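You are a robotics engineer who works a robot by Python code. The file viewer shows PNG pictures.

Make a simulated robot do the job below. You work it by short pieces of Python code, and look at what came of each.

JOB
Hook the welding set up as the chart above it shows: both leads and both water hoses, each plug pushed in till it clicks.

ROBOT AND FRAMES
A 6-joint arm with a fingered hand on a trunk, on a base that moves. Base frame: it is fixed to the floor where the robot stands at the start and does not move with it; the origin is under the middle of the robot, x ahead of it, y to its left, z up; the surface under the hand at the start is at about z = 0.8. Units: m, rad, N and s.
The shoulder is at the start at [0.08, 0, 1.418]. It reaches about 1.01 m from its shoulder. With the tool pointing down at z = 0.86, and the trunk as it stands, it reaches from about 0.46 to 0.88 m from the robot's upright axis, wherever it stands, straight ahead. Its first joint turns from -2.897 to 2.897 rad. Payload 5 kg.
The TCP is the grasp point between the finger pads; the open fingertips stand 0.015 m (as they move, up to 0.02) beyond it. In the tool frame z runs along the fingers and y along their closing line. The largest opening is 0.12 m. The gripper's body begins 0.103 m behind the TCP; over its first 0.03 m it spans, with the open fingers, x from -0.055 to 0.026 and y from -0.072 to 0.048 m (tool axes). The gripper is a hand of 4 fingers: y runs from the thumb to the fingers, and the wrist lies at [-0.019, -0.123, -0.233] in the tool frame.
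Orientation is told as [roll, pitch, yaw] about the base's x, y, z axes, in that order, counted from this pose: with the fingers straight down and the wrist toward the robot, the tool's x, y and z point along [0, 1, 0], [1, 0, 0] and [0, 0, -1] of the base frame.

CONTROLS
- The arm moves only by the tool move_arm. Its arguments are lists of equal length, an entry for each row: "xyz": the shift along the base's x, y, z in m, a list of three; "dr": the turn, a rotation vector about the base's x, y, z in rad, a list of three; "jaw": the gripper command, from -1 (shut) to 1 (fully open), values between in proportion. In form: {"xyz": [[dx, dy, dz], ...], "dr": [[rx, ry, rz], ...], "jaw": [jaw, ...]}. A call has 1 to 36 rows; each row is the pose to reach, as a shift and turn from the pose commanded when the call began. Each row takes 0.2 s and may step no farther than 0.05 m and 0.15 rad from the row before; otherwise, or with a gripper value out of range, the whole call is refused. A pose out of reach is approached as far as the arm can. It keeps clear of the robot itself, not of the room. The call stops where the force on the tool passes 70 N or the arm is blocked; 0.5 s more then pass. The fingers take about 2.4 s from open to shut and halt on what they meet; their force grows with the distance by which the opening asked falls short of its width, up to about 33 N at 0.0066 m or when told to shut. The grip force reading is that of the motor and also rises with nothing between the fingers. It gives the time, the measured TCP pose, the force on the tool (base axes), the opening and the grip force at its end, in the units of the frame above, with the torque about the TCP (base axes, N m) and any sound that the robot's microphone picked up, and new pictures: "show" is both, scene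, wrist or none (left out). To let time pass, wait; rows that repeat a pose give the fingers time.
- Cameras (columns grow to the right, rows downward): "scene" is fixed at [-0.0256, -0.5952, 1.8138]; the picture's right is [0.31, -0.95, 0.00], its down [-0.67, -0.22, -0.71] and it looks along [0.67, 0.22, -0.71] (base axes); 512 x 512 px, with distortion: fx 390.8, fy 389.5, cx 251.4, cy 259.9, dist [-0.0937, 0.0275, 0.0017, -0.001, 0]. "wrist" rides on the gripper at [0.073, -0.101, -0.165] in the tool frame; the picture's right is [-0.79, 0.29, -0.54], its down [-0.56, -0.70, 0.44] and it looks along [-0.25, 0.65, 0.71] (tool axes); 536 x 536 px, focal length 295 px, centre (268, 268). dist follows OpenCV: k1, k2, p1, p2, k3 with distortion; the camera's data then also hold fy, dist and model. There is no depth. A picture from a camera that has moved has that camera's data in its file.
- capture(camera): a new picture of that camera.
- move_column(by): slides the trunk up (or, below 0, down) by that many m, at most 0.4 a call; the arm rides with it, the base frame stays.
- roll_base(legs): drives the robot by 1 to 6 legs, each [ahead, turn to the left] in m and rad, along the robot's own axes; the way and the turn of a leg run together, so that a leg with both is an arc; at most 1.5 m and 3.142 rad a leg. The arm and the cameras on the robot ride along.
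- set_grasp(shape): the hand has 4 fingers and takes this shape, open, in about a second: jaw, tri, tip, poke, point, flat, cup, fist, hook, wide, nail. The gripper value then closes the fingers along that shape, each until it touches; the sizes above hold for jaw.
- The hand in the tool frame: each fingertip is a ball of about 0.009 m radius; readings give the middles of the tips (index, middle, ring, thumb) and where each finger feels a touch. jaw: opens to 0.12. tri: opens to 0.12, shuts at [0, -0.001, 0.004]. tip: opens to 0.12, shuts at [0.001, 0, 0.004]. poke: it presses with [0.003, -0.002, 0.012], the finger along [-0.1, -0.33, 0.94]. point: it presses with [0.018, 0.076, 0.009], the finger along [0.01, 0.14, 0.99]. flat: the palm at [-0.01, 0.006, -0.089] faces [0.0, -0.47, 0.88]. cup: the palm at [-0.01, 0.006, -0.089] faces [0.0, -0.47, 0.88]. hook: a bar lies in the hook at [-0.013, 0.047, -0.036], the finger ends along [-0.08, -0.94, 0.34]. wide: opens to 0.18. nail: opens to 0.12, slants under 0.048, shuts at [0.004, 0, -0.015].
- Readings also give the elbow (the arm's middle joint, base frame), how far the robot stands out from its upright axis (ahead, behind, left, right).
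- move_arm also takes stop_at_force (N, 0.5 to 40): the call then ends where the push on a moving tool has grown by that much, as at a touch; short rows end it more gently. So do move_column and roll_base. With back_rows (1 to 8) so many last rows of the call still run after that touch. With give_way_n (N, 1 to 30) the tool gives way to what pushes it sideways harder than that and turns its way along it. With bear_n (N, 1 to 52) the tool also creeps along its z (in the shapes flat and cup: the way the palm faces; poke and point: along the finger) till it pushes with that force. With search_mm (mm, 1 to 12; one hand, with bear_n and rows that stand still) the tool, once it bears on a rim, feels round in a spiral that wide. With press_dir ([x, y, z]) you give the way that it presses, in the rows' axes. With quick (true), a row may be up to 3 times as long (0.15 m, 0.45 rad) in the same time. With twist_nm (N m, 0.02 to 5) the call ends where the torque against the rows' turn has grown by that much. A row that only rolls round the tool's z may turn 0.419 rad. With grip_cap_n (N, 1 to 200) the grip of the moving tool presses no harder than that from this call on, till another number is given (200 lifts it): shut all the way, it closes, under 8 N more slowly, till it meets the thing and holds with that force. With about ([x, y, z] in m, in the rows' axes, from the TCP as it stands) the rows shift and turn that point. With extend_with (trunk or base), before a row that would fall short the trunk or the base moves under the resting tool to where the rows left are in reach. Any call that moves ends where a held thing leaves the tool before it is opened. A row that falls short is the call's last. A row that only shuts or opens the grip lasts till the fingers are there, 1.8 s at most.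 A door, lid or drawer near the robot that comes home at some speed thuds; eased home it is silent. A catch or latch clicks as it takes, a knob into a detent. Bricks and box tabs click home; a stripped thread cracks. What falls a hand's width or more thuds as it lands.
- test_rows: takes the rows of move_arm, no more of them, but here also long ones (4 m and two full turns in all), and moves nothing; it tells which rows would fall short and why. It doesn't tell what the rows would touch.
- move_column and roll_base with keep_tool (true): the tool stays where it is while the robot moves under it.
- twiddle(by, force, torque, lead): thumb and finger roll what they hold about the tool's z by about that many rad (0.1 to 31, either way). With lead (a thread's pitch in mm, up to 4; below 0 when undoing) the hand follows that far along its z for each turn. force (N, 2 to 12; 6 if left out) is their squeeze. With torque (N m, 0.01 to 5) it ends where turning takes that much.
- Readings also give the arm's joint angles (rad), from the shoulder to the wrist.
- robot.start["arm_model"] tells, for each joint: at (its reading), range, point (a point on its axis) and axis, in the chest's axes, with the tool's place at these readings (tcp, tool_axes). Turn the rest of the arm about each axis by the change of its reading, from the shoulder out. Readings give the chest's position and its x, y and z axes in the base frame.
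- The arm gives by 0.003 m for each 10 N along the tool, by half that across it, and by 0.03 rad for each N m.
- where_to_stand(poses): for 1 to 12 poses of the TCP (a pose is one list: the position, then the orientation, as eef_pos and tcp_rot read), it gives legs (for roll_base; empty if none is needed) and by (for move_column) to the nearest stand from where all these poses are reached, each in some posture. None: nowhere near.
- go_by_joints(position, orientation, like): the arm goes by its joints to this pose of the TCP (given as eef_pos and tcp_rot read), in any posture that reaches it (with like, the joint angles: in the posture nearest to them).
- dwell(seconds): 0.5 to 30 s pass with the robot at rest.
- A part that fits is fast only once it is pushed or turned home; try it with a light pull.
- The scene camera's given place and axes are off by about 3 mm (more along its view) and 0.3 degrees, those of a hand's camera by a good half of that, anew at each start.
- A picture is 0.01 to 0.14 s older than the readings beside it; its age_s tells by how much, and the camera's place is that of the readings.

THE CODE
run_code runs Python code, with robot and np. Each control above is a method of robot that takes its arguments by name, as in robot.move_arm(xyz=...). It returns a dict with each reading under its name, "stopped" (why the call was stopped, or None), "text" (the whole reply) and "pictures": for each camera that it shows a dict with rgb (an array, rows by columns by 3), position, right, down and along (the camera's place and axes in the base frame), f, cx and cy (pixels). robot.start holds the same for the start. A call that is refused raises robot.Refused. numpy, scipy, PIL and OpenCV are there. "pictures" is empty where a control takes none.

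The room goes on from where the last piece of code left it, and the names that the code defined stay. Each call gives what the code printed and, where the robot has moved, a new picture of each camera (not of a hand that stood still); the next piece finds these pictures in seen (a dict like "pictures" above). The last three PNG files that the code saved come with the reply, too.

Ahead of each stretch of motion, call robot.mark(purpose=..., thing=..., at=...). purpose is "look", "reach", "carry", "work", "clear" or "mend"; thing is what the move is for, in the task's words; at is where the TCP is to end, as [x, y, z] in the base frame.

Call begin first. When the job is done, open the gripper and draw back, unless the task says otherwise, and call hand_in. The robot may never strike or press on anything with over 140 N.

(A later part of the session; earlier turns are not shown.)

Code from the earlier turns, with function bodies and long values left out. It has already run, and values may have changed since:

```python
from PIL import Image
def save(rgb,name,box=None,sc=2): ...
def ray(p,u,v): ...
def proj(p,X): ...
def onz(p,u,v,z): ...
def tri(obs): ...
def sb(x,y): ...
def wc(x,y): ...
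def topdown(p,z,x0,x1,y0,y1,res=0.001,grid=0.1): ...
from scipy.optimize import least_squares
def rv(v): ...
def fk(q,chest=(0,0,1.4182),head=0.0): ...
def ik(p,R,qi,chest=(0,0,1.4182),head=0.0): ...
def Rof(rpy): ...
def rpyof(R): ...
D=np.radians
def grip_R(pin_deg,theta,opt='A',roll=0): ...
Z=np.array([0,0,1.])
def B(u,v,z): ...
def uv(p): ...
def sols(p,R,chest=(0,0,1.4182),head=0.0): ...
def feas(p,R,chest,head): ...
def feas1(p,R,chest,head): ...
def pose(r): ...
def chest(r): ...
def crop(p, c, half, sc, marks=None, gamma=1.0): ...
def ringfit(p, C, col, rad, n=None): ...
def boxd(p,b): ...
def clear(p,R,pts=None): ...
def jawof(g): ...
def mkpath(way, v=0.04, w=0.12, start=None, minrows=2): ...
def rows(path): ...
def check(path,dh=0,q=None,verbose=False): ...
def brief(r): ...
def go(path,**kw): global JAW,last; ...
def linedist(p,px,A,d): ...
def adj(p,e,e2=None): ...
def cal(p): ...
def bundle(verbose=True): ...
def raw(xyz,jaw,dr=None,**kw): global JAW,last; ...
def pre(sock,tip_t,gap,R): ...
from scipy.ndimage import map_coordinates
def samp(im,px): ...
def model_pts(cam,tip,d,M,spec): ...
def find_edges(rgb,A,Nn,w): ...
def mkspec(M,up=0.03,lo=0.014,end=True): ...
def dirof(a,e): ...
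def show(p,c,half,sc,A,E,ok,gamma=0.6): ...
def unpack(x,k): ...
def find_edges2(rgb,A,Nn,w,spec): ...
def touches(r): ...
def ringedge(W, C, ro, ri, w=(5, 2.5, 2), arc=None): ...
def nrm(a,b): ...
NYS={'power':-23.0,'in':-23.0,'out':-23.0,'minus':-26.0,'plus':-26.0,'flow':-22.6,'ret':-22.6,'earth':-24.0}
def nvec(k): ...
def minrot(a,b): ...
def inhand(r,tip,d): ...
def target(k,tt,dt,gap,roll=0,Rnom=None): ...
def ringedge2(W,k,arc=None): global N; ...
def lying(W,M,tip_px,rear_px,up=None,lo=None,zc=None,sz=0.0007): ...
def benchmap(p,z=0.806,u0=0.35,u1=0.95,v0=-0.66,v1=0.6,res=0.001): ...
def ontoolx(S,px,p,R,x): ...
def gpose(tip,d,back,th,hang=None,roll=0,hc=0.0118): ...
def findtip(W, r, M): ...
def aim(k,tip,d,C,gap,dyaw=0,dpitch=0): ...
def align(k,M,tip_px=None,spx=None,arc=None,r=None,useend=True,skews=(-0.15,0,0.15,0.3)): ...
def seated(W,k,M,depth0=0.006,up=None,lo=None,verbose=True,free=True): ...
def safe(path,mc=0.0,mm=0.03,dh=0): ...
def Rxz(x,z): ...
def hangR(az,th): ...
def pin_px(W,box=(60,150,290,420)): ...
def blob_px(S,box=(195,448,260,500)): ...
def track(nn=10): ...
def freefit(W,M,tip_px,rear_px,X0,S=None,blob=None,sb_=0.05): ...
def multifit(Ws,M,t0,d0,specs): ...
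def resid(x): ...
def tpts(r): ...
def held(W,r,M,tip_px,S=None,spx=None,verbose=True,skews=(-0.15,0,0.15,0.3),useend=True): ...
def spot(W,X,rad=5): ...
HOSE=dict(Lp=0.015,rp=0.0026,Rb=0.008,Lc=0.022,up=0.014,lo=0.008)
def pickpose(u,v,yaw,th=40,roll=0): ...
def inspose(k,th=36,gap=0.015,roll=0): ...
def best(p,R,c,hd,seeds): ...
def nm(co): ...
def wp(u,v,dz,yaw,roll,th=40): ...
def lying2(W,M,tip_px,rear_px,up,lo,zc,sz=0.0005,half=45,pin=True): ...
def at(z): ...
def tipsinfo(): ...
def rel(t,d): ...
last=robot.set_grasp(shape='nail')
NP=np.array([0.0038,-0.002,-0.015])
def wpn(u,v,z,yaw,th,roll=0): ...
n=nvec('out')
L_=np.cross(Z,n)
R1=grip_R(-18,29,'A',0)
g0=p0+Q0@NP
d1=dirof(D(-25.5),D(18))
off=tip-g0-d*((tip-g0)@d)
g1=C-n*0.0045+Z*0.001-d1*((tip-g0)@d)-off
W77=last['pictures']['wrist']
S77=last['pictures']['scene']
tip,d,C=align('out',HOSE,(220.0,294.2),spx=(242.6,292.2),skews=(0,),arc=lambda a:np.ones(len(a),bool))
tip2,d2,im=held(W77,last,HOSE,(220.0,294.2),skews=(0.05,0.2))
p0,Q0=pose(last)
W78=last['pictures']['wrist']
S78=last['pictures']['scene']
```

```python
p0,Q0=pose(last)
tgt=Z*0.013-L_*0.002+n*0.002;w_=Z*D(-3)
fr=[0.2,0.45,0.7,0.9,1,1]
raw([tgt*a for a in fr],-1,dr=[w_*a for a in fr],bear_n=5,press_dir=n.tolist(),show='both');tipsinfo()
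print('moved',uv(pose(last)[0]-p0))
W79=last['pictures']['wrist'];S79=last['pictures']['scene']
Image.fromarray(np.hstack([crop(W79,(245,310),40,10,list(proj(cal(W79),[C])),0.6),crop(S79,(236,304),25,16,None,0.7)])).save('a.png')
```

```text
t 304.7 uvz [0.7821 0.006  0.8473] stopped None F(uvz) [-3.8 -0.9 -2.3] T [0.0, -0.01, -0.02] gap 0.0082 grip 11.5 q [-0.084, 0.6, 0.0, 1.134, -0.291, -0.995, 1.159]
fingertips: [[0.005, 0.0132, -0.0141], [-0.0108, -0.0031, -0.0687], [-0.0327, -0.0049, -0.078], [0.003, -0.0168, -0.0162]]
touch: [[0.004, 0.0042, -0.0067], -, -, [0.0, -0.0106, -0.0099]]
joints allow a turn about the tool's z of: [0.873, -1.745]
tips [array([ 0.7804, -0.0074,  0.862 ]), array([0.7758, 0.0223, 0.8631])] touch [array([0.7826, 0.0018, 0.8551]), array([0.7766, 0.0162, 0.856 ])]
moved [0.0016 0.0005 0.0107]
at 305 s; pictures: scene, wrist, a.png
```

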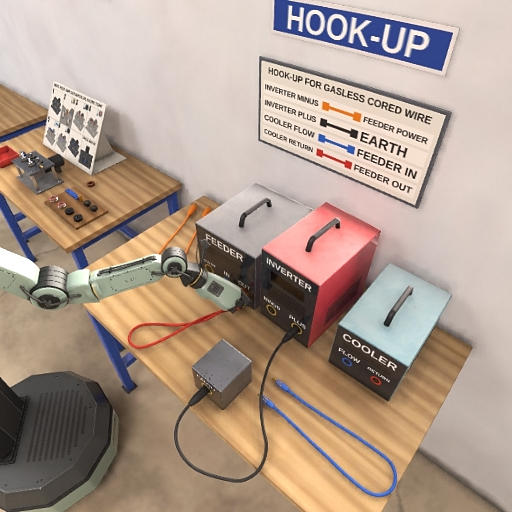

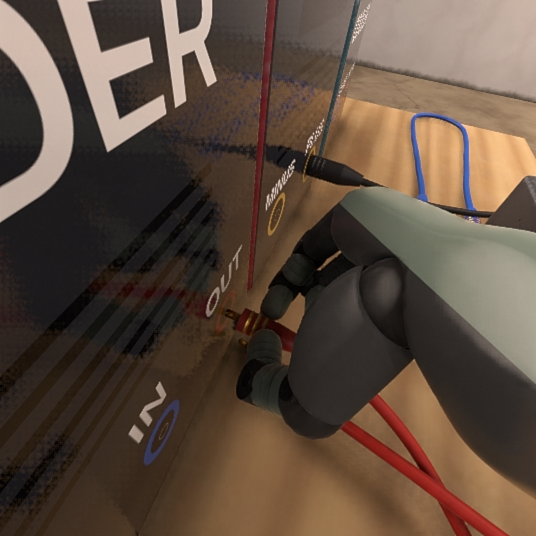

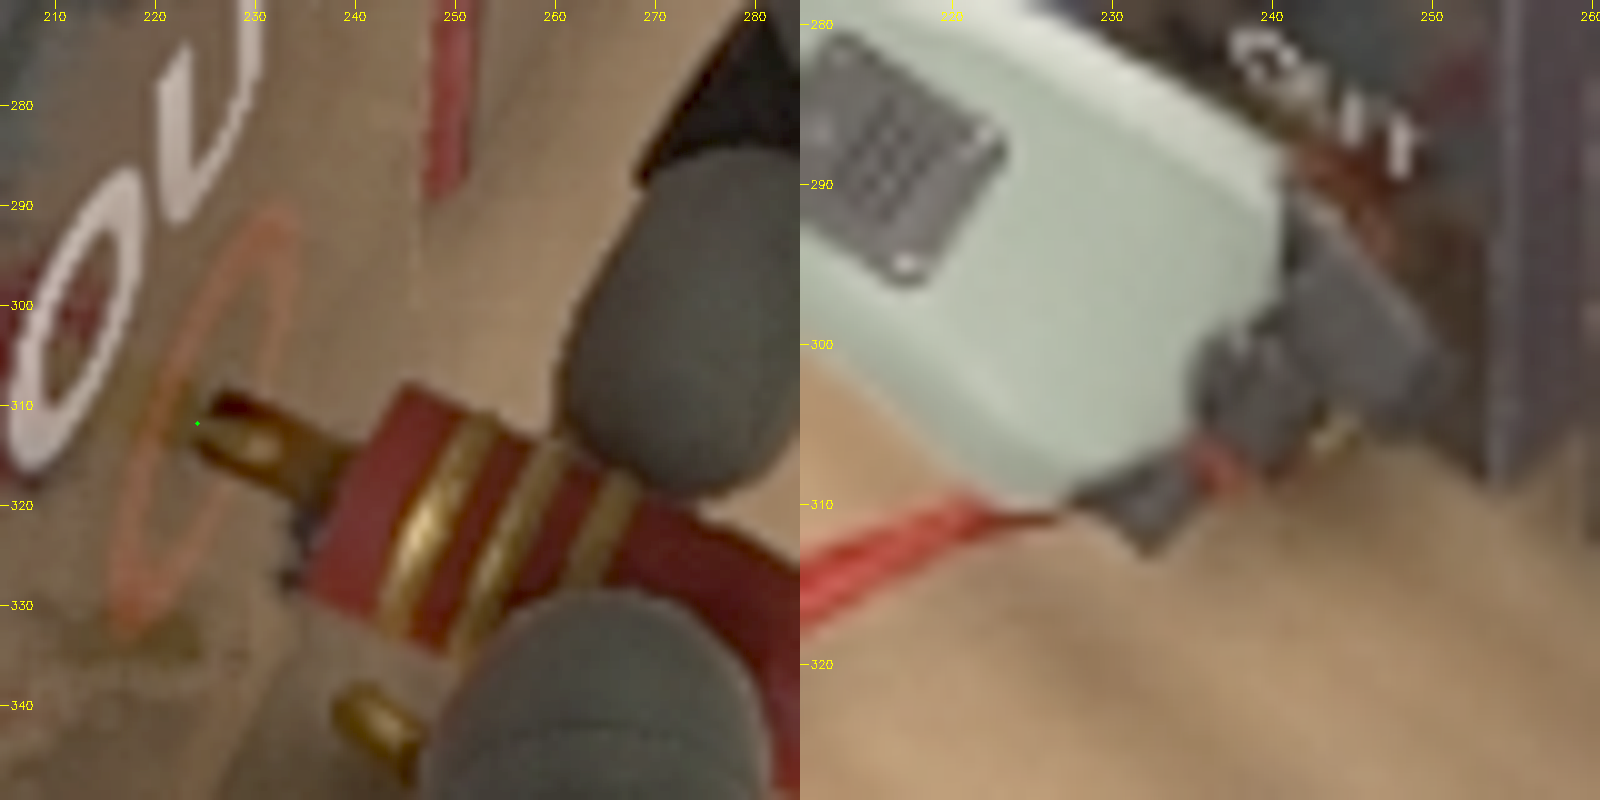

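```python
def seated2(W,k,M,C,gaps=(0.003,0.006,0.009),up=None,lo=None,pin=True):
    cam=cal(W);n=nvec(k);L=np.cross(Z,n)
    sp=[s_ for s_ in mkspec(M,up or M['up'],lo or M['lo'],False) if s_[0]!='pin']+[('sh',a,0) for a in(-0.5,-0.25,0,0.25,0.5)]
    def geo(x):
        d=dirof(D(NYS[k])+x[1],x[2]);return C+x[3]*L+x[4]*Z+d*(M['Lp']-x[0]),d
    best=None
    for g0 in gaps:
      for pt in(0,0.15):
        x=np.array([g0,0,pt,0,0.])
        for w in(4,3,2,2):
            A,Nn=model_pts(cam,*geo(x),M,sp);E,ok=find_edges(W['rgb'],A,Nn,w)
            def f(x):
                A,Nn=model_pts(cam,*geo(x),M,sp);return np.r_[(((A-E)*Nn).sum(1))[ok]/0.7,x[3:]/0.0006,x[1:3]/0.12]
            o_=least_squares(f,x,loss='soft_l1',x_scale=[1e-3,.01,.01,1e-3,1e-3],max_nfev=12);x=o_.x
        A,Nn=model_pts(cam,*geo(x),M,sp);im=np.sqrt(W['rgb'].astype(np.float32));g=np.linalg.norm(samp(im,A+Nn)-samp(im,A-Nn),axis=1)
        score=np.sqrt(g).mean()*40-o_.cost*0.3
        if best is None or score>best[0]: best=(score,x,A,E,ok,o_)
    score,x,A,E,ok,o_=best
    print('shoulder gap %.4f yaw err %.1f pitch %.1f off'%(x[0],*np.degrees(x[1:3])),x[3:],'sd',np.sqrt(np.diag(np.linalg.inv(o_.jac.T@o_.jac))))
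    return x,show(W,A.mean(0),40,8,A,E,ok,0.5)
x_,im=seated2(W79,'out',HOSE,C,(0.007,0.01),0.02,0.01)
Image.fromarray(np.hstack([im,crop(W79,(245,318),40,8,list(proj(cal(W79),[C-n*a for a in(0,0.009,0.02,0.03)])),0.5)])).save('a.png')
p,R=pose(last);print('cam',uv(p+R@np.array([0.073,-0.101,-0.165])),np.degrees(np.arctan2(R[1,0],R[0,0])),np.degrees(np.arcsin(R[2,0])))
```

```text
shoulder gap 0.0111 yaw err -2.8 pitch 8.2 off [-0.0012  0.0002] sd [0.0007 0.0506 0.0783 0.0006 0.0006]
cam [0.7599 0.1044 1.0278] -20.77754369453762 28.99064848648245
at 305 s; pictures: a.png
```

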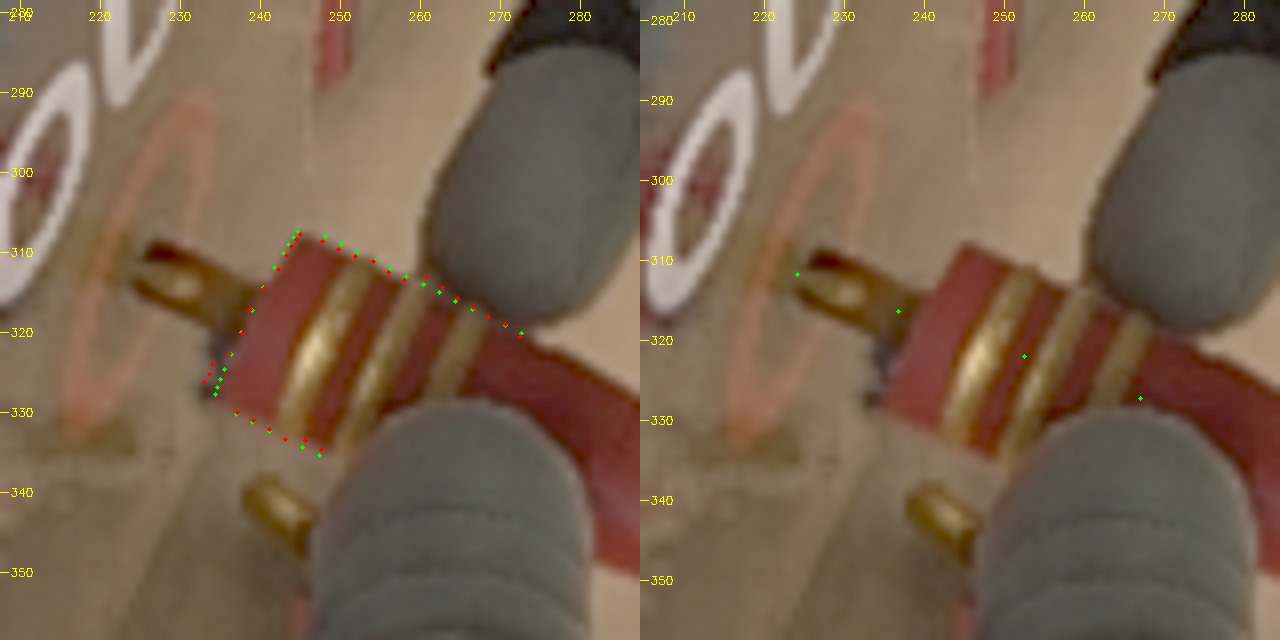

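```python
p0,Q0=pose(last)
raw([Z*0.001]+[Z*0.0015]*5,-1,bear_n=14,press_dir=n.tolist(),grip_cap_n=22,show='both');tipsinfo()
print('moved',uv(pose(last)[0]-p0))
W80=last['pictures']['wrist'];S80=last['pictures']['scene']
Image.fromarray(np.hstack([crop(W80,(250,315),40,10,list(proj(cal(W80),[C])),0.6),crop(S80,(236,304),25,16,None,0.7)])).save('a.png')
```

```text
t 306.2 uvz [0.7885 0.0046 0.8506] stopped None F(uvz) [-9.8 -0.8 -1.3] T [-0.07, -0.05, 0.04] gap 0.0059 grip 22.0 q [-0.089, 0.621, 0.0, 1.101, -0.3, -0.988, 1.171]
mean force: [-7.32, 1.96, -1.56]
fingertips: [[0.005, 0.0132, -0.0141], [-0.0108, -0.0031, -0.0687], [-0.0327, -0.0049, -0.078], [0.0016, -0.0168, -0.016]]
touch: [[0.002, 0.0059, -0.0077], -, -, [0.0014, -0.0093, -0.0087]]
joints allow a turn about the tool's z of: [0.873, -1.745]
tips [array([ 0.7868, -0.0088,  0.8653]), array([0.7812, 0.0209, 0.8655])] touch [array([ 0.7869, -0.0015,  0.8583]), array([0.785 , 0.0137, 0.859 ])]
moved [ 0.0064 -0.0014  0.0033]
at 306 s; pictures: scene, wrist, a.png
```

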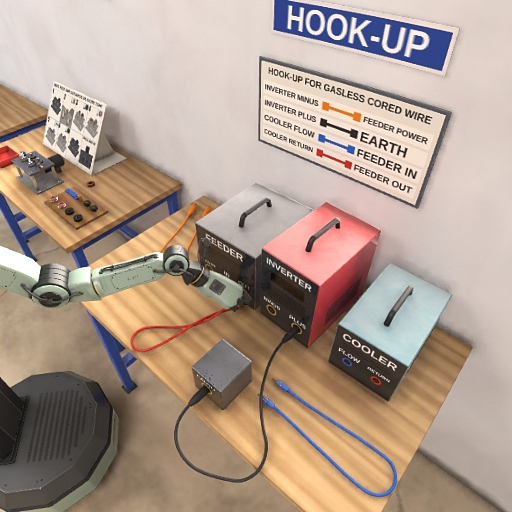

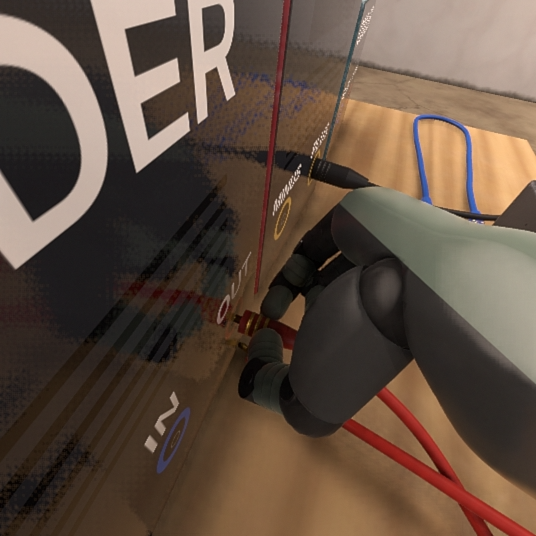

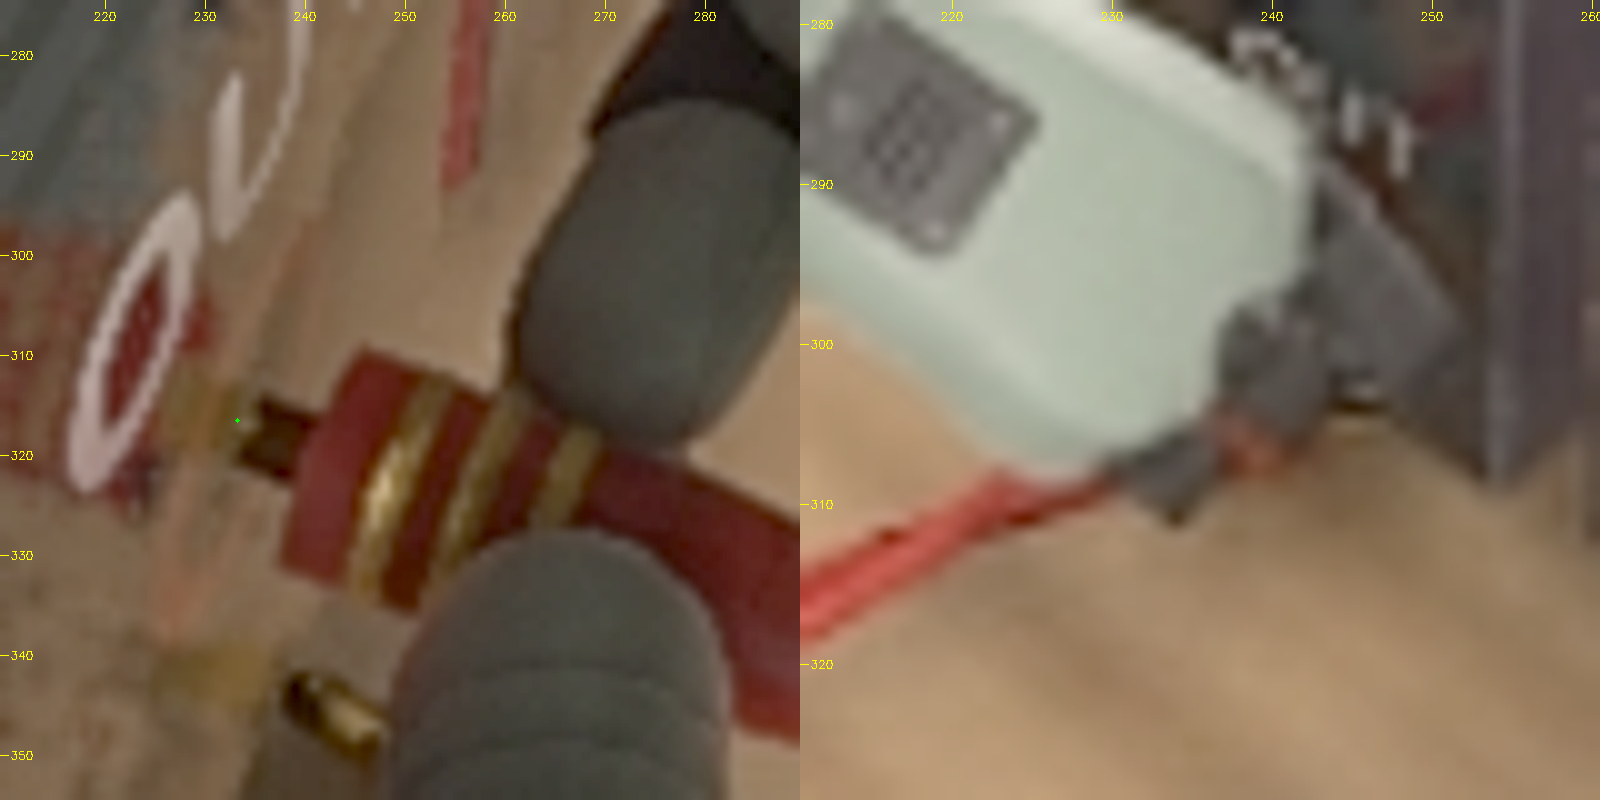

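```python
p0,Q0=pose(last)
raw([[0,0,0]]*8,-1,bear_n=24,give_way_n=1.0,press_dir=n.tolist(),grip_cap_n=28,show='both');tipsinfo()
print('moved',uv(pose(last)[0]-p0))
W81=last['pictures']['wrist'];S81=last['pictures']['scene']
Image.fromarray(np.hstack([crop(W81,(255,318),40,10,list(proj(cal(W81),[C])),0.6),crop(S81,(236,304),25,16,None,0.7)])).save('a.png')
```

```text
t 308.1 uvz [0.7969 0.0057 0.8517] stopped None F(uvz) [-20.5   0.1  -0.1] T [-0.04, -0.1, -0.05] gap 0.006 grip 27.8 q [-0.101, 0.649, 0.0, 1.049, -0.316, -0.972, 1.194]
mean force: [-14.72, 6.89, -0.34]
fingertips: [[0.005, 0.0132, -0.0141], [-0.0108, -0.0031, -0.0687], [-0.0327, -0.0049, -0.078], [-0.001, -0.015, -0.018]]
touch: [[0.001, 0.006, -0.0068], -, -, [-0.002, -0.009, -0.0105]]
joints allow a turn about the tool's z of: [0.698, -1.571]
heard: snap
tips [array([ 0.7952, -0.0077,  0.8663]), array([0.7866, 0.02  , 0.8672])] touch [array([ 0.7948, -0.0005,  0.8581]), array([0.7896, 0.0142, 0.86  ])]
moved [0.0084 0.0011 0.0011]
at 308 s; pictures: scene, wrist, a.png
```

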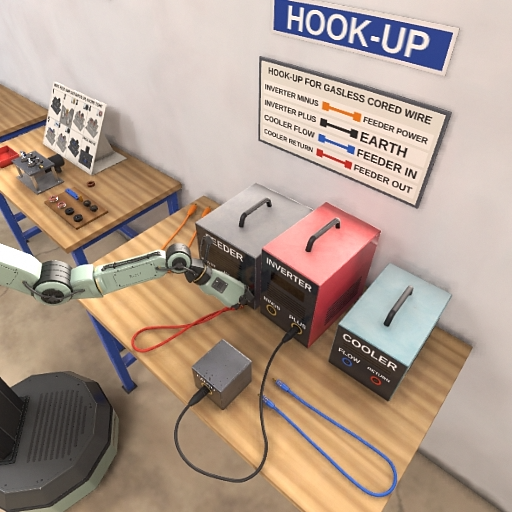

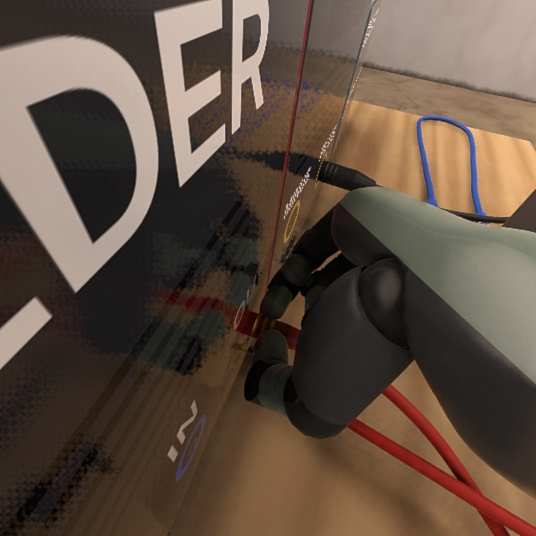

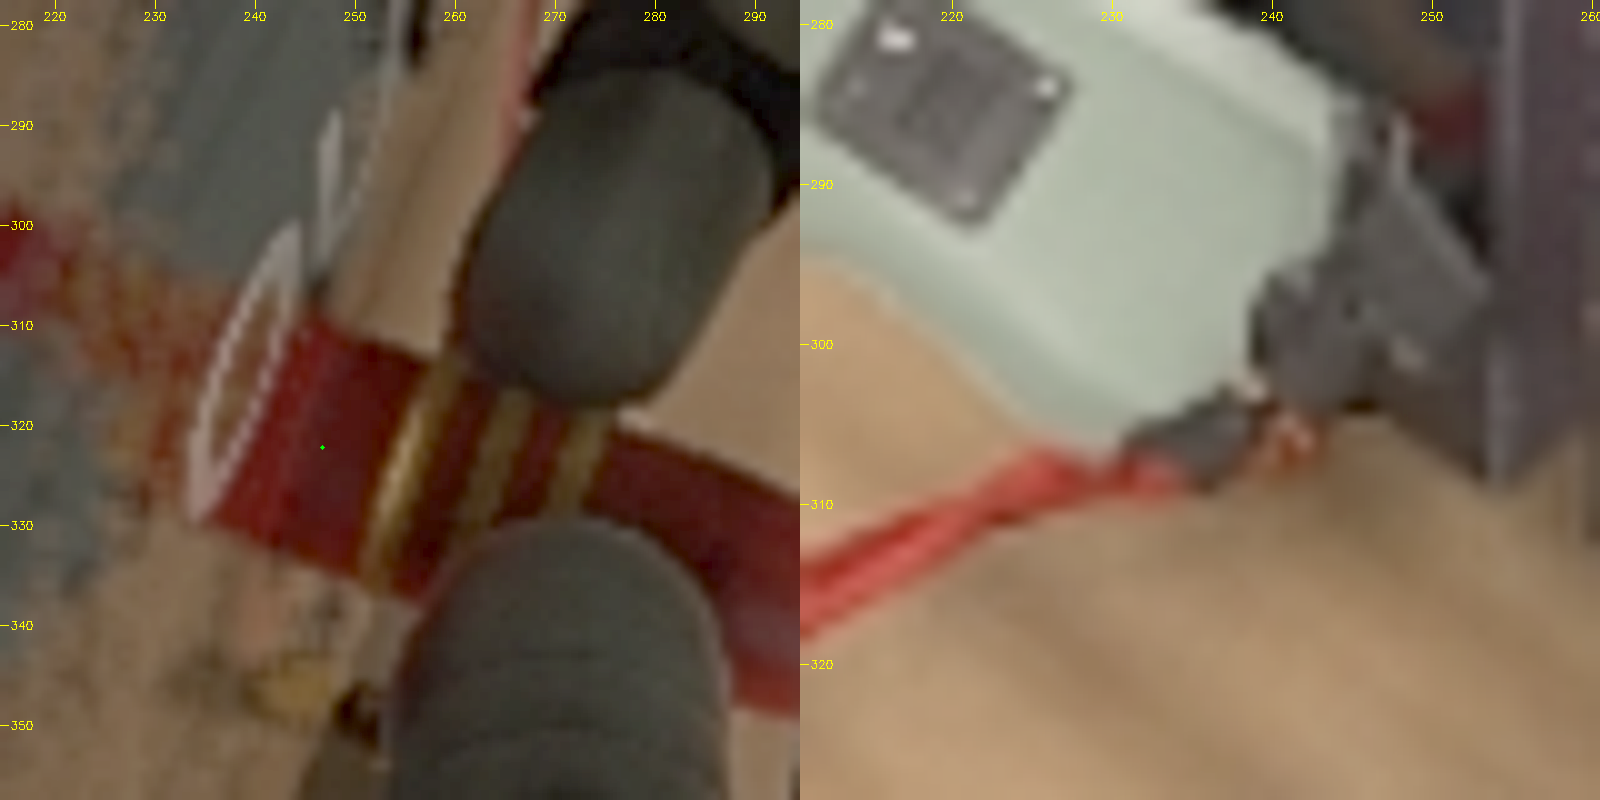

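```python
p0,Q0=pose(last)
robot.mark(purpose="work",thing="red hose plug in OUT (light pull check)",at=p0.tolist())
raw([[0,0,0]]*6,-1,bear_n=6,give_way_n=1.5,press_dir=(-n).tolist(),grip_cap_n=18,show='wrist');tipsinfo()
print('moved',uv(pose(last)[0]-p0))
W82=last['pictures']['wrist']
Image.fromarray(crop(W82,(255,318),40,10,list(proj(cal(W82),[C])),0.6)).save('a.png')
```

```text
t 309.6 uvz [0.7922 0.0033 0.852 ] stopped None F(uvz) [ 7.7 -0.5 -0.7] T [0.05, 0.04, -0.15] gap 0.005 grip 18.8 q [-0.094, 0.63, 0.0, 1.093, -0.312, -0.993, 1.185]
mean force: [-0.85, -2.78, -1.34]
fingertips: [[0.009, 0.0122, -0.0128], [-0.0108, -0.0031, -0.0687], [-0.0327, -0.0049, -0.078], [0.0029, -0.0156, -0.0159]]
touch: [[0.0121, 0.0067, -0.0056], -, -, [-0.0006, -0.0087, -0.0077]]
joints allow a turn about the tool's z of: [0.873, -1.745]
tips [array([ 0.7946, -0.0089,  0.8675]), array([0.7864, 0.0186, 0.8674])] touch [array([ 0.8005, -0.003 ,  0.8627]), array([0.7876, 0.0118, 0.8585])]
moved [-0.0046 -0.0024  0.0003]
at 310 s; pictures: scene, wrist, a.png
```

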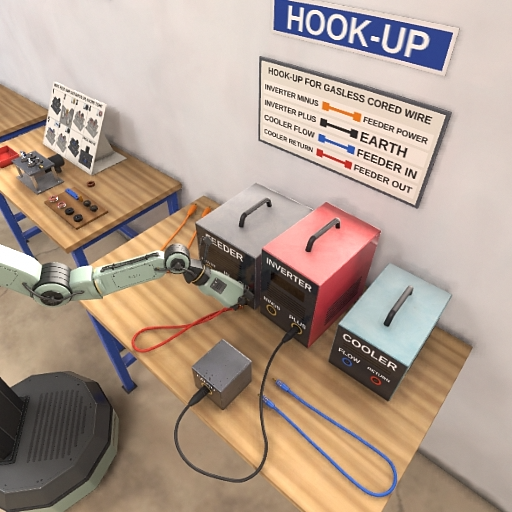

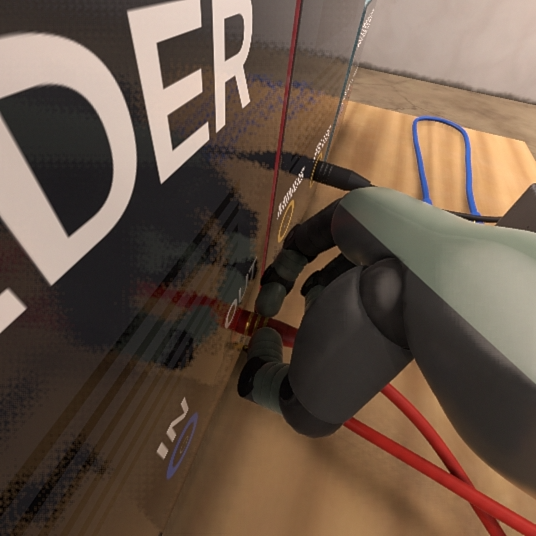

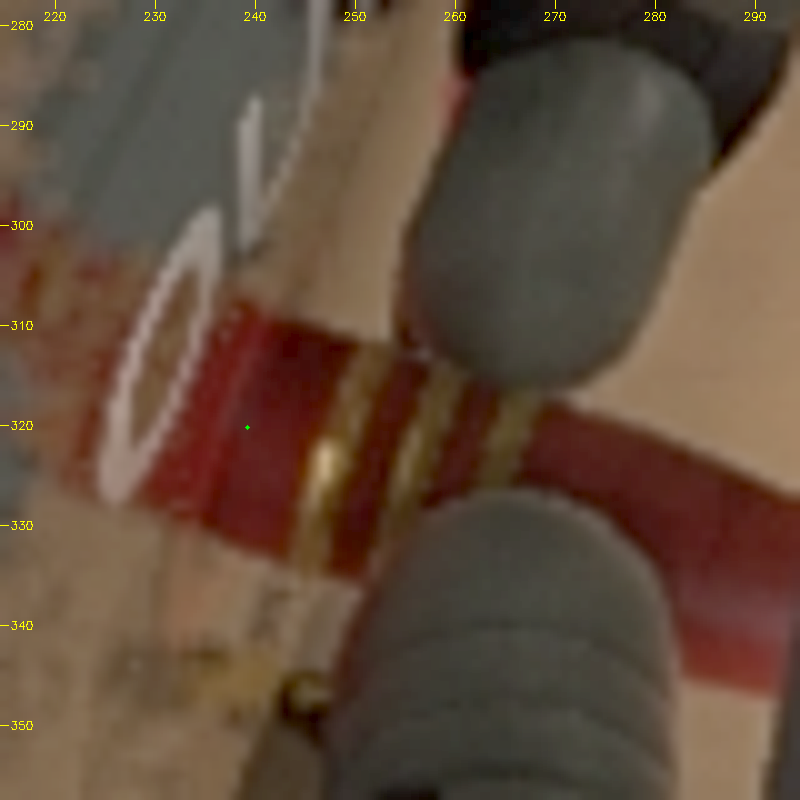

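```python
print(uv(onz(cal(W79),238.5,339.5,0.808)),uv(onz(cal(W82),243,346,0.808)))
for px in [(350,425),(410,458),(470,490),(530,527)]: print('A strand',uv(onz(cal(W82),*px,0.806)))
p0,Q0=pose(last);j=jawof(0.036)
robot.mark(purpose="clear",thing="red hose plug in OUT",at=(p0-n*0.06+Z*0.06+L_*0.05).tolist())
raw([n*0.001,n*0.001,n*0.0005,-n*0.002+Z*0.004,-n*0.008+Z*0.018,-n*0.025+Z*0.04+L_*0.01,-n*0.045+Z*0.055+L_*0.03,-n*0.06+Z*0.06+L_*0.05],[j]*8,show='both')
W83=last['pictures']['wrist'];S83=last['pictures']['scene']
Image.fromarray(np.hstack([benchmap(W83,0.806,0.38,0.86,-0.15,0.3,0.0006),benchmap(S83,0.806,0.38,0.86,-0.15,0.3,0.0006)])).save('a.png')
```

```text
[ 0.8016 -0.0026  0.808 ] [ 0.807  -0.0005  0.808 ]
A strand [0.7138 0.0252 0.806 ]
A strand [0.6714 0.0305 0.806 ]
A strand [0.6328 0.0348 0.806 ]
A strand [0.598  0.0414 0.806 ]
t 313.6 uvz [0.728  0.0527 0.9117] stopped None F(uvz) [-0.5  0.6  0. ] T [0.0, 0.02, 0.0] gap 0.0361 grip 0.1 q [-0.108, 0.449, 0.0, 1.585, -0.283, -1.293, 1.101]
fingertips: [[0.0033, 0.0273, -0.0154], [-0.0107, -0.0046, -0.0548], [-0.0337, -0.0077, -0.0657], [0.0017, -0.0281, -0.0163]]
joints allow a turn about the tool's z of: [2.094, -2.967]
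at 314 s; pictures: scene, wrist, a.png
```

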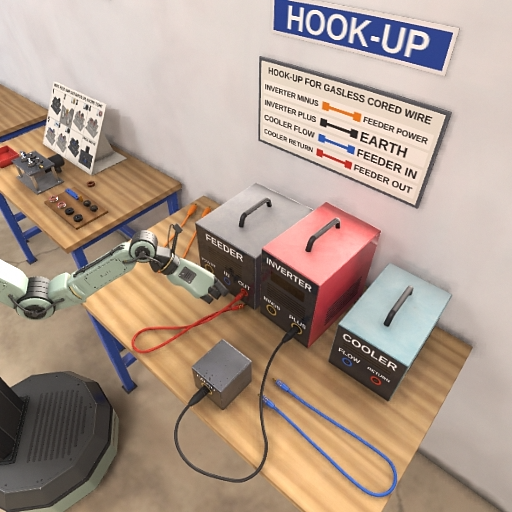

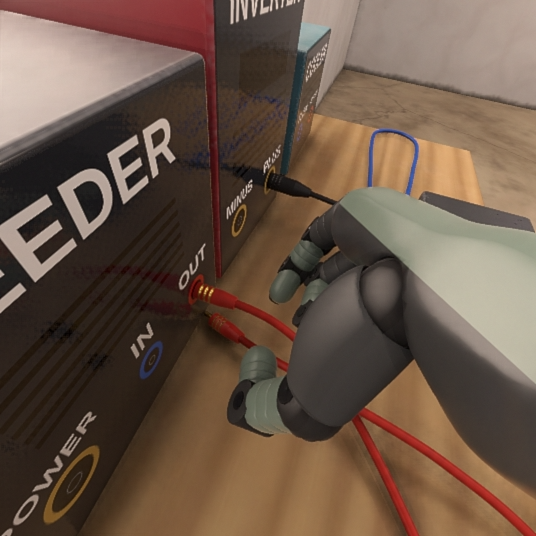

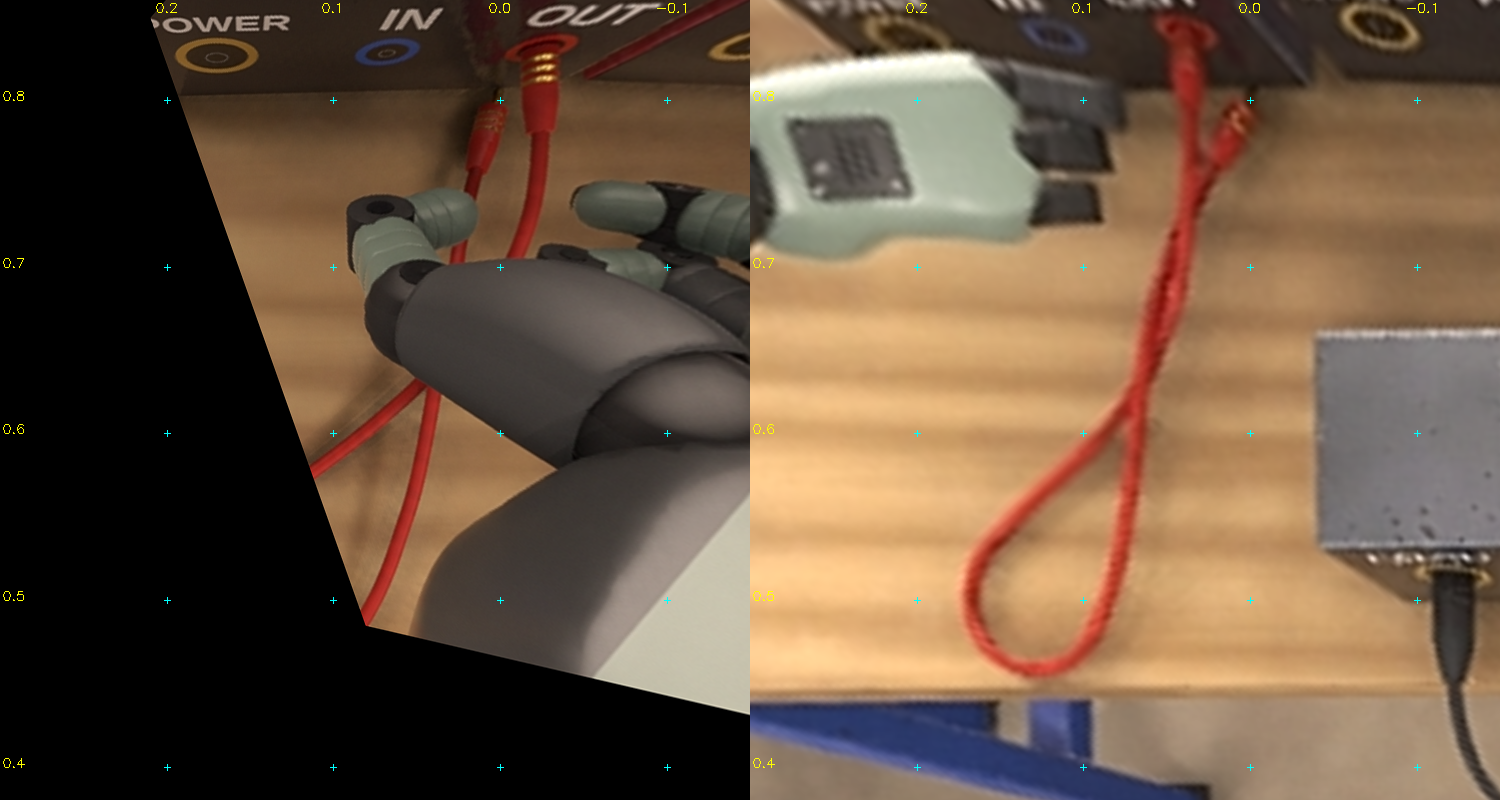

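```python
def redness(pic):
    f=pic['rgb'].astype(np.float32)+4;return np.clip((f[...,0]-1.0*f[...,1])/(f[...,0]+f[...,1])-0.22,0,None)
def line_hit(pic,score,u,z,v0,v1):
    vs=np.arange(v0,v1,0.0005);P=np.array([B(u,v,z) for v in vs]);px=proj(cal(pic),P)
    s=map_coordinates(score,[px[:,1],px[:,0]],order=1);k=s.argmax();m=(s>0.4*s[k])&(np.abs(vs-vs[k])<0.008)
    return (vs[m]*s[m]).sum()/s[m].sum(),s[k]
rw,rs=redness(W83),redness(S83)
for u in(0.605,0.59,0.575,0.56,0.53):
    out=[]
    for z in np.arange(0.80,0.85,0.002):
        h=z-0.806
        a,sa=line_hit(W83,rw,u,z,0.02+0.33*h,0.062+0.33*h+(0.6-u)*0.1);b,sb=line_hit(S83,rs,u,z,0.05-0.6*h,0.083-0.6*h)
        out.append((abs(a-b),z,a,b,sa,sb))
    print(u,np.round(min(out),4))
for u in(0.605,0.59,0.58):
    out=[]
    for z in np.arange(0.80,0.85,0.002):
        h=z-0.806;c0=0.072+(0.605-u)*1.4
        a,sa=line_hit(W83,rw,u,z,c0-0.015,c0+0.03);b,sb=line_hit(S83,rs,u,z,c0-0.012-0.3*h,c0+0.04)
        out.append((abs(a-b),z,a,b,sa,sb))
    print('other',u,np.round(min(out),4))
Image.fromarray(np.hstack([crop(W83,(400,450),80,5,None,0.7),crop(S83,(190,322),50,8,None,0.8)])).save('a.png')
```

```text
0.605 [0.0008 0.832  0.0554 0.0563 0.3812 0.3555]
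0.59 [0.0002 0.826  0.0557 0.0558 0.3822 0.2577]
0.575 [0.0007 0.824  0.0581 0.0588 0.3807 0.2524]
0.56 [0.0003 0.822  0.0616 0.0619 0.3851 0.2617]
0.53 [0.0001 0.818  0.0692 0.0692 0.3822 0.2625]
other 0.605 [0.0011 0.8    0.0725 0.0714 0.3831 0.2744]
code135:6: RuntimeWarning: invalid value encountered in scalar divide
  return (vs[m]*s[m]).sum()/s[m].sum(),s[k]
other 0.59 [0.0012 0.806  0.0955 0.0966 0.3781 0.2345]
other 0.58 [0.0013 0.806  0.1084 0.1071 0.3772 0.2493]
at 314 s; pictures: a.png
```

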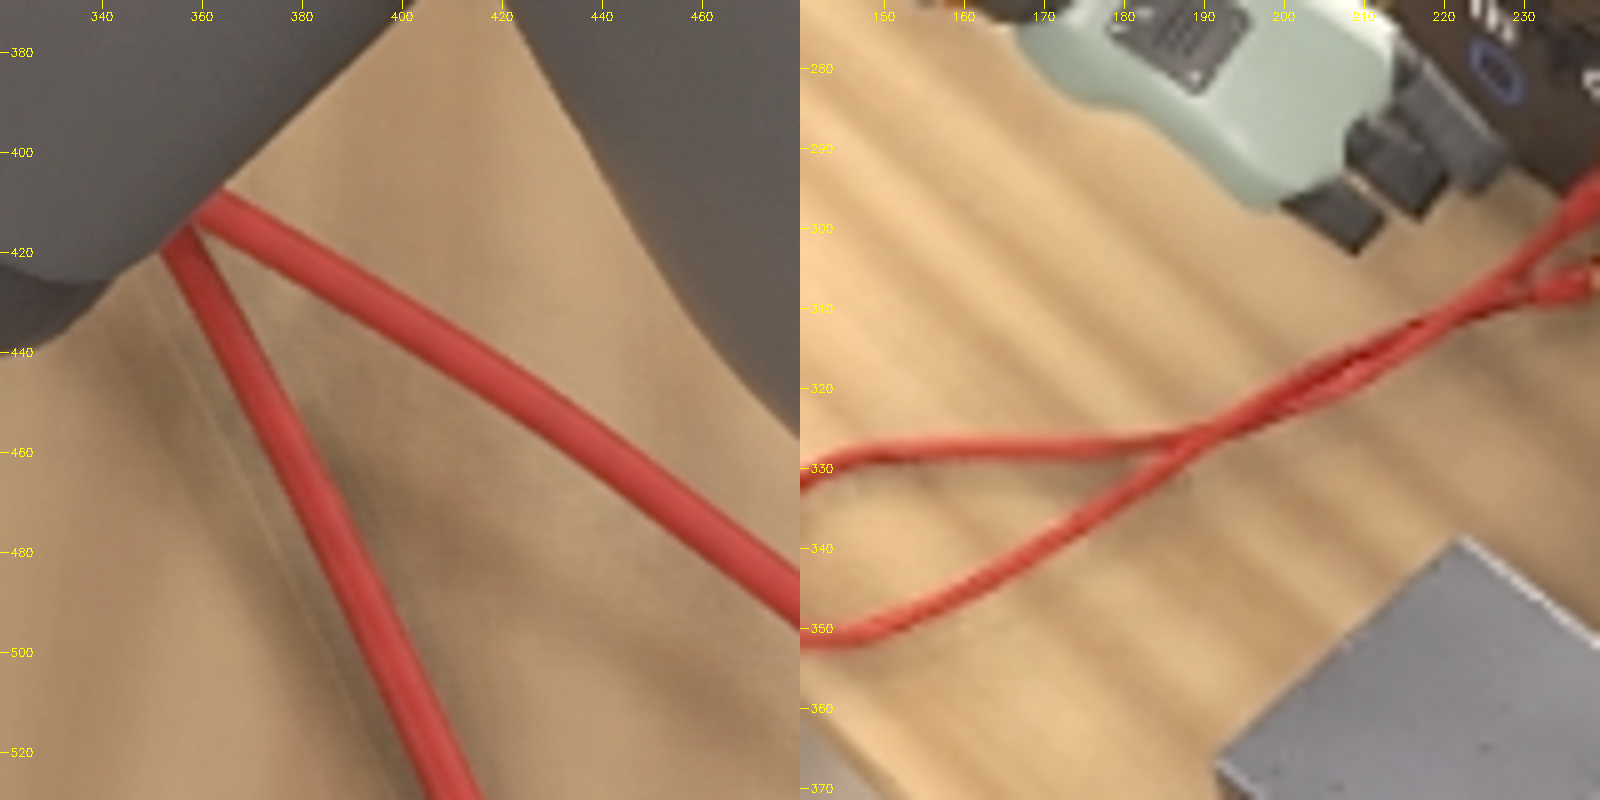

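```python
NP0=np.array([0.0034,-0.0005,-0.0158])
def wpn(u,v,z,yaw,th,roll=0,jaw=-1):
    R=grip_R(yaw,th,'A',roll);return (B(u,v,z)-R@NP0,R,jaw)
j=jawof(0.03)
way=[wpn(0.625,0.054,0.885,-29,18,0,j),wpn(0.594,0.0555,0.8295,-31,14,0,j)]
robot.mark(purpose="reach",thing="red hose, strand of its free end",at=way[-1][0].tolist())
go(safe(mkpath(way,v=0.03,w=0.1),0.005),show='wrist');tipsinfo()
W84=last['pictures']['wrist']
Image.fromarray(crop(W84,(260,320),80,6,list(proj(cal(W84),[B(0.605,0.0554,0.83),B(0.594,0.0555,0.827),B(0.575,0.058,0.824)])),0.7)).save('a.png')
```

```text
rows 7 ikerr 0.0000 margin 0.55 clear (np.float64(0.026), 'thm', 'bench') q end [-0.07  0.26  1.66 -0.47 -1.41  1.13]
t 315.8 uvz [0.5946 0.0538 0.8141] stopped None F(uvz) [0.3 0.1 0.4] T [-0.01, -0.01, 0.01] gap 0.0314 grip 0.0 q [-0.075, 0.257, 0.0, 1.656, -0.471, -1.407, 1.133]
fingertips: [[0.0042, 0.0248, -0.0145], [-0.0116, -0.004, -0.0549], [-0.0338, -0.0086, -0.0654], [0.003, -0.025, -0.0178]]
joints allow a turn about the tool's z of: [1.222, -3.84]
tips [array([0.5921, 0.0291, 0.8292]), array([0.5962, 0.0788, 0.8321])] touch []
at 316 s; pictures: scene, wrist, a.png
```

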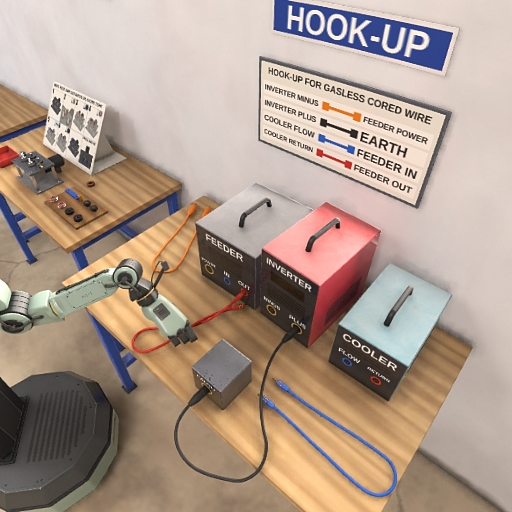

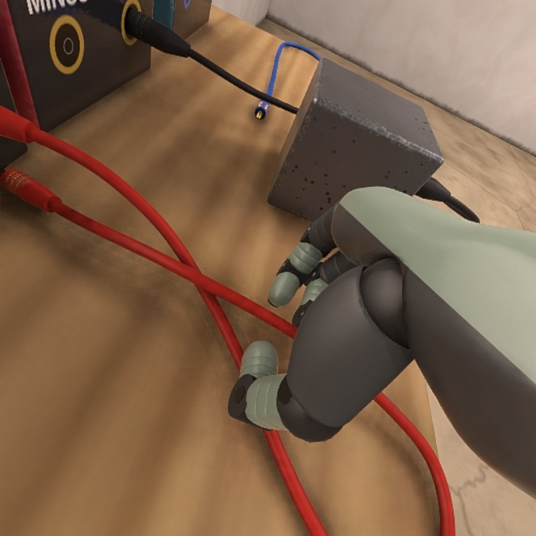

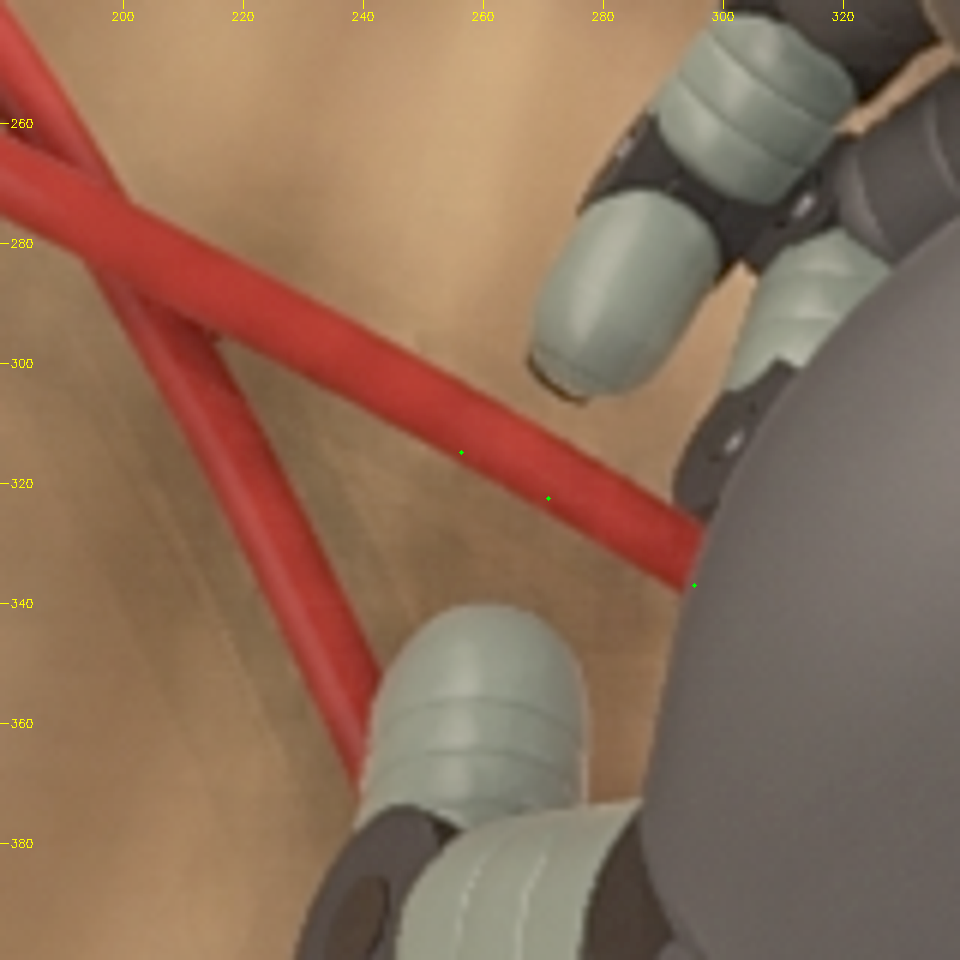

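```python
rw4=redness(W84)
for u in(0.605,0.594,0.585):
    out=[]
    for z in np.arange(0.81,0.845,0.001):
        h=z-0.806
        a,sa=line_hit(W84,rw4,u,z,0.025+0.55*h,0.052+0.55*h);b,sb=line_hit(S83,rs,u,z,0.05-0.6*h,0.083-0.6*h);c_,_=line_hit(W83,rw,u,z,0.02+0.33*h,0.062+0.33*h)
        out.append((abs(a-b),z,a,b,c_))
    print(u,np.round(min(out),4))
```

```text
0.605 [0.0003 0.834  0.0547 0.0544 0.0562]
0.594 [0.0002 0.829  0.0538 0.0535 0.0562]
0.585 [0.     0.828  0.0553 0.0553 0.0577]
at 316 s; pictures: none, as the robot has not moved
```

```python
raw([Z*0.0015,Z*0.0015],[jawof(0.0314),-1],grip_cap_n=12);tipsinfo()
if len(tpts(last))==2:
    way=[wpn(0.588,0.085,0.85,-16,14),wpn(0.58,0.105,0.92,-10,14),wpn(0.585,0.095,1.02,-20,14)]
    robot.mark(purpose="mend",thing="red hose, free end out from under OUT",at=way[-1][0].tolist())
    go(safe(mkpath(way,v=0.025,w=0.1),0.005),show='both');tipsinfo()
```

```text
t 317.9 uvz [0.5944 0.0558 0.8134] stopped None F(uvz) [-0.1  0.2  0.2] T [-0.01, -0.02, -0.01] gap 0.0029 grip 11.9 q [-0.075, 0.257, 0.0, 1.658, -0.471, -1.408, 1.131]
fingertips: [[0.0048, 0.0099, -0.0144], [-0.0112, -0.0043, -0.0557], [-0.0327, -0.0076, -0.0658], [0.003, -0.0141, -0.0163]]
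joints allow a turn about the tool's z of: [1.222, -3.84]
tips [array([0.5943, 0.0458, 0.8285]), array([0.5951, 0.0699, 0.8299])] touch []
at 318 s; pictures: scene, wrist
```

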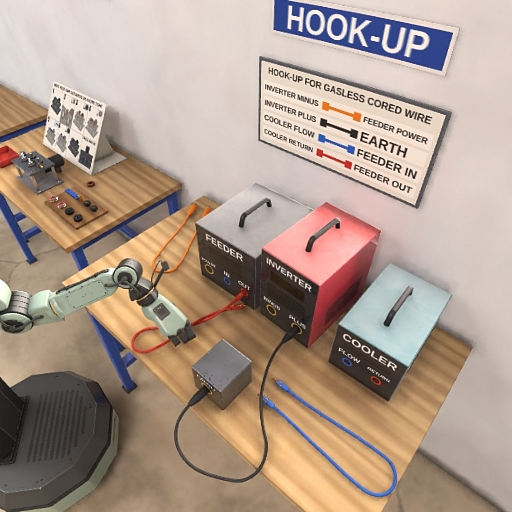

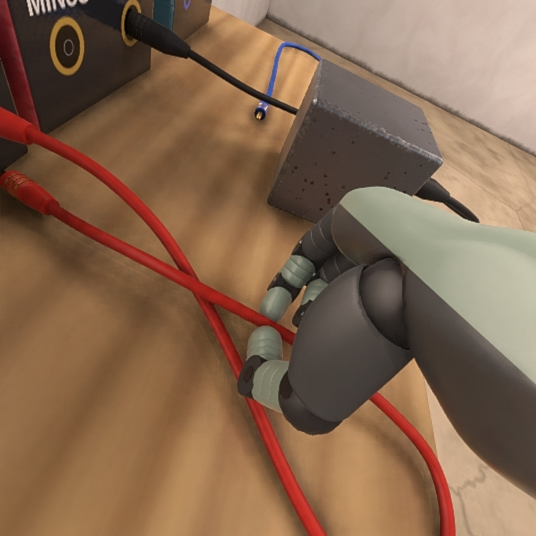

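```python
way=[wpn(0.588,0.085,0.85,-16,14),wpn(0.58,0.105,0.92,-10,14),wpn(0.585,0.095,1.02,-20,14)]
robot.mark(purpose="mend",thing="red hose, free end out from under OUT",at=way[-1][0].tolist())
go(safe(mkpath(way,v=0.025,w=0.1),0.005),show='both');tipsinfo()
W85=last['pictures']['wrist'];S85=last['pictures']['scene']
Image.fromarray(crop(S85,(190,310),80,6,None,0.8)).save('a.png')
```

```text
rows 11 ikerr 0.0000 margin 0.14 clear (np.float64(0.027), 'thm', 'bench') q end [-0.08  0.4   2.08 -0.38 -1.87  0.76]
t 320.6 uvz [0.5868 0.0925 1.0049] stopped None F(uvz) [ 0.  -0.8  0. ] T [0.03, 0.01, -0.01] gap 0.0007 grip 12.3 q [-0.079, 0.407, 0.0, 2.075, -0.379, -1.871, 0.756]
fingertips: [[0.006, 0.0077, -0.0146], [-0.0112, -0.0014, -0.0689], [-0.0337, -0.005, -0.0781], [0.003, -0.0141, -0.0163]]
joints allow a turn about the tool's z of: [0.175, -2.269]
tips [array([0.5897, 0.0849, 1.0205]), array([0.5849, 0.1064, 1.0215])] touch []
at 321 s; pictures: scene, wrist, a.png
```

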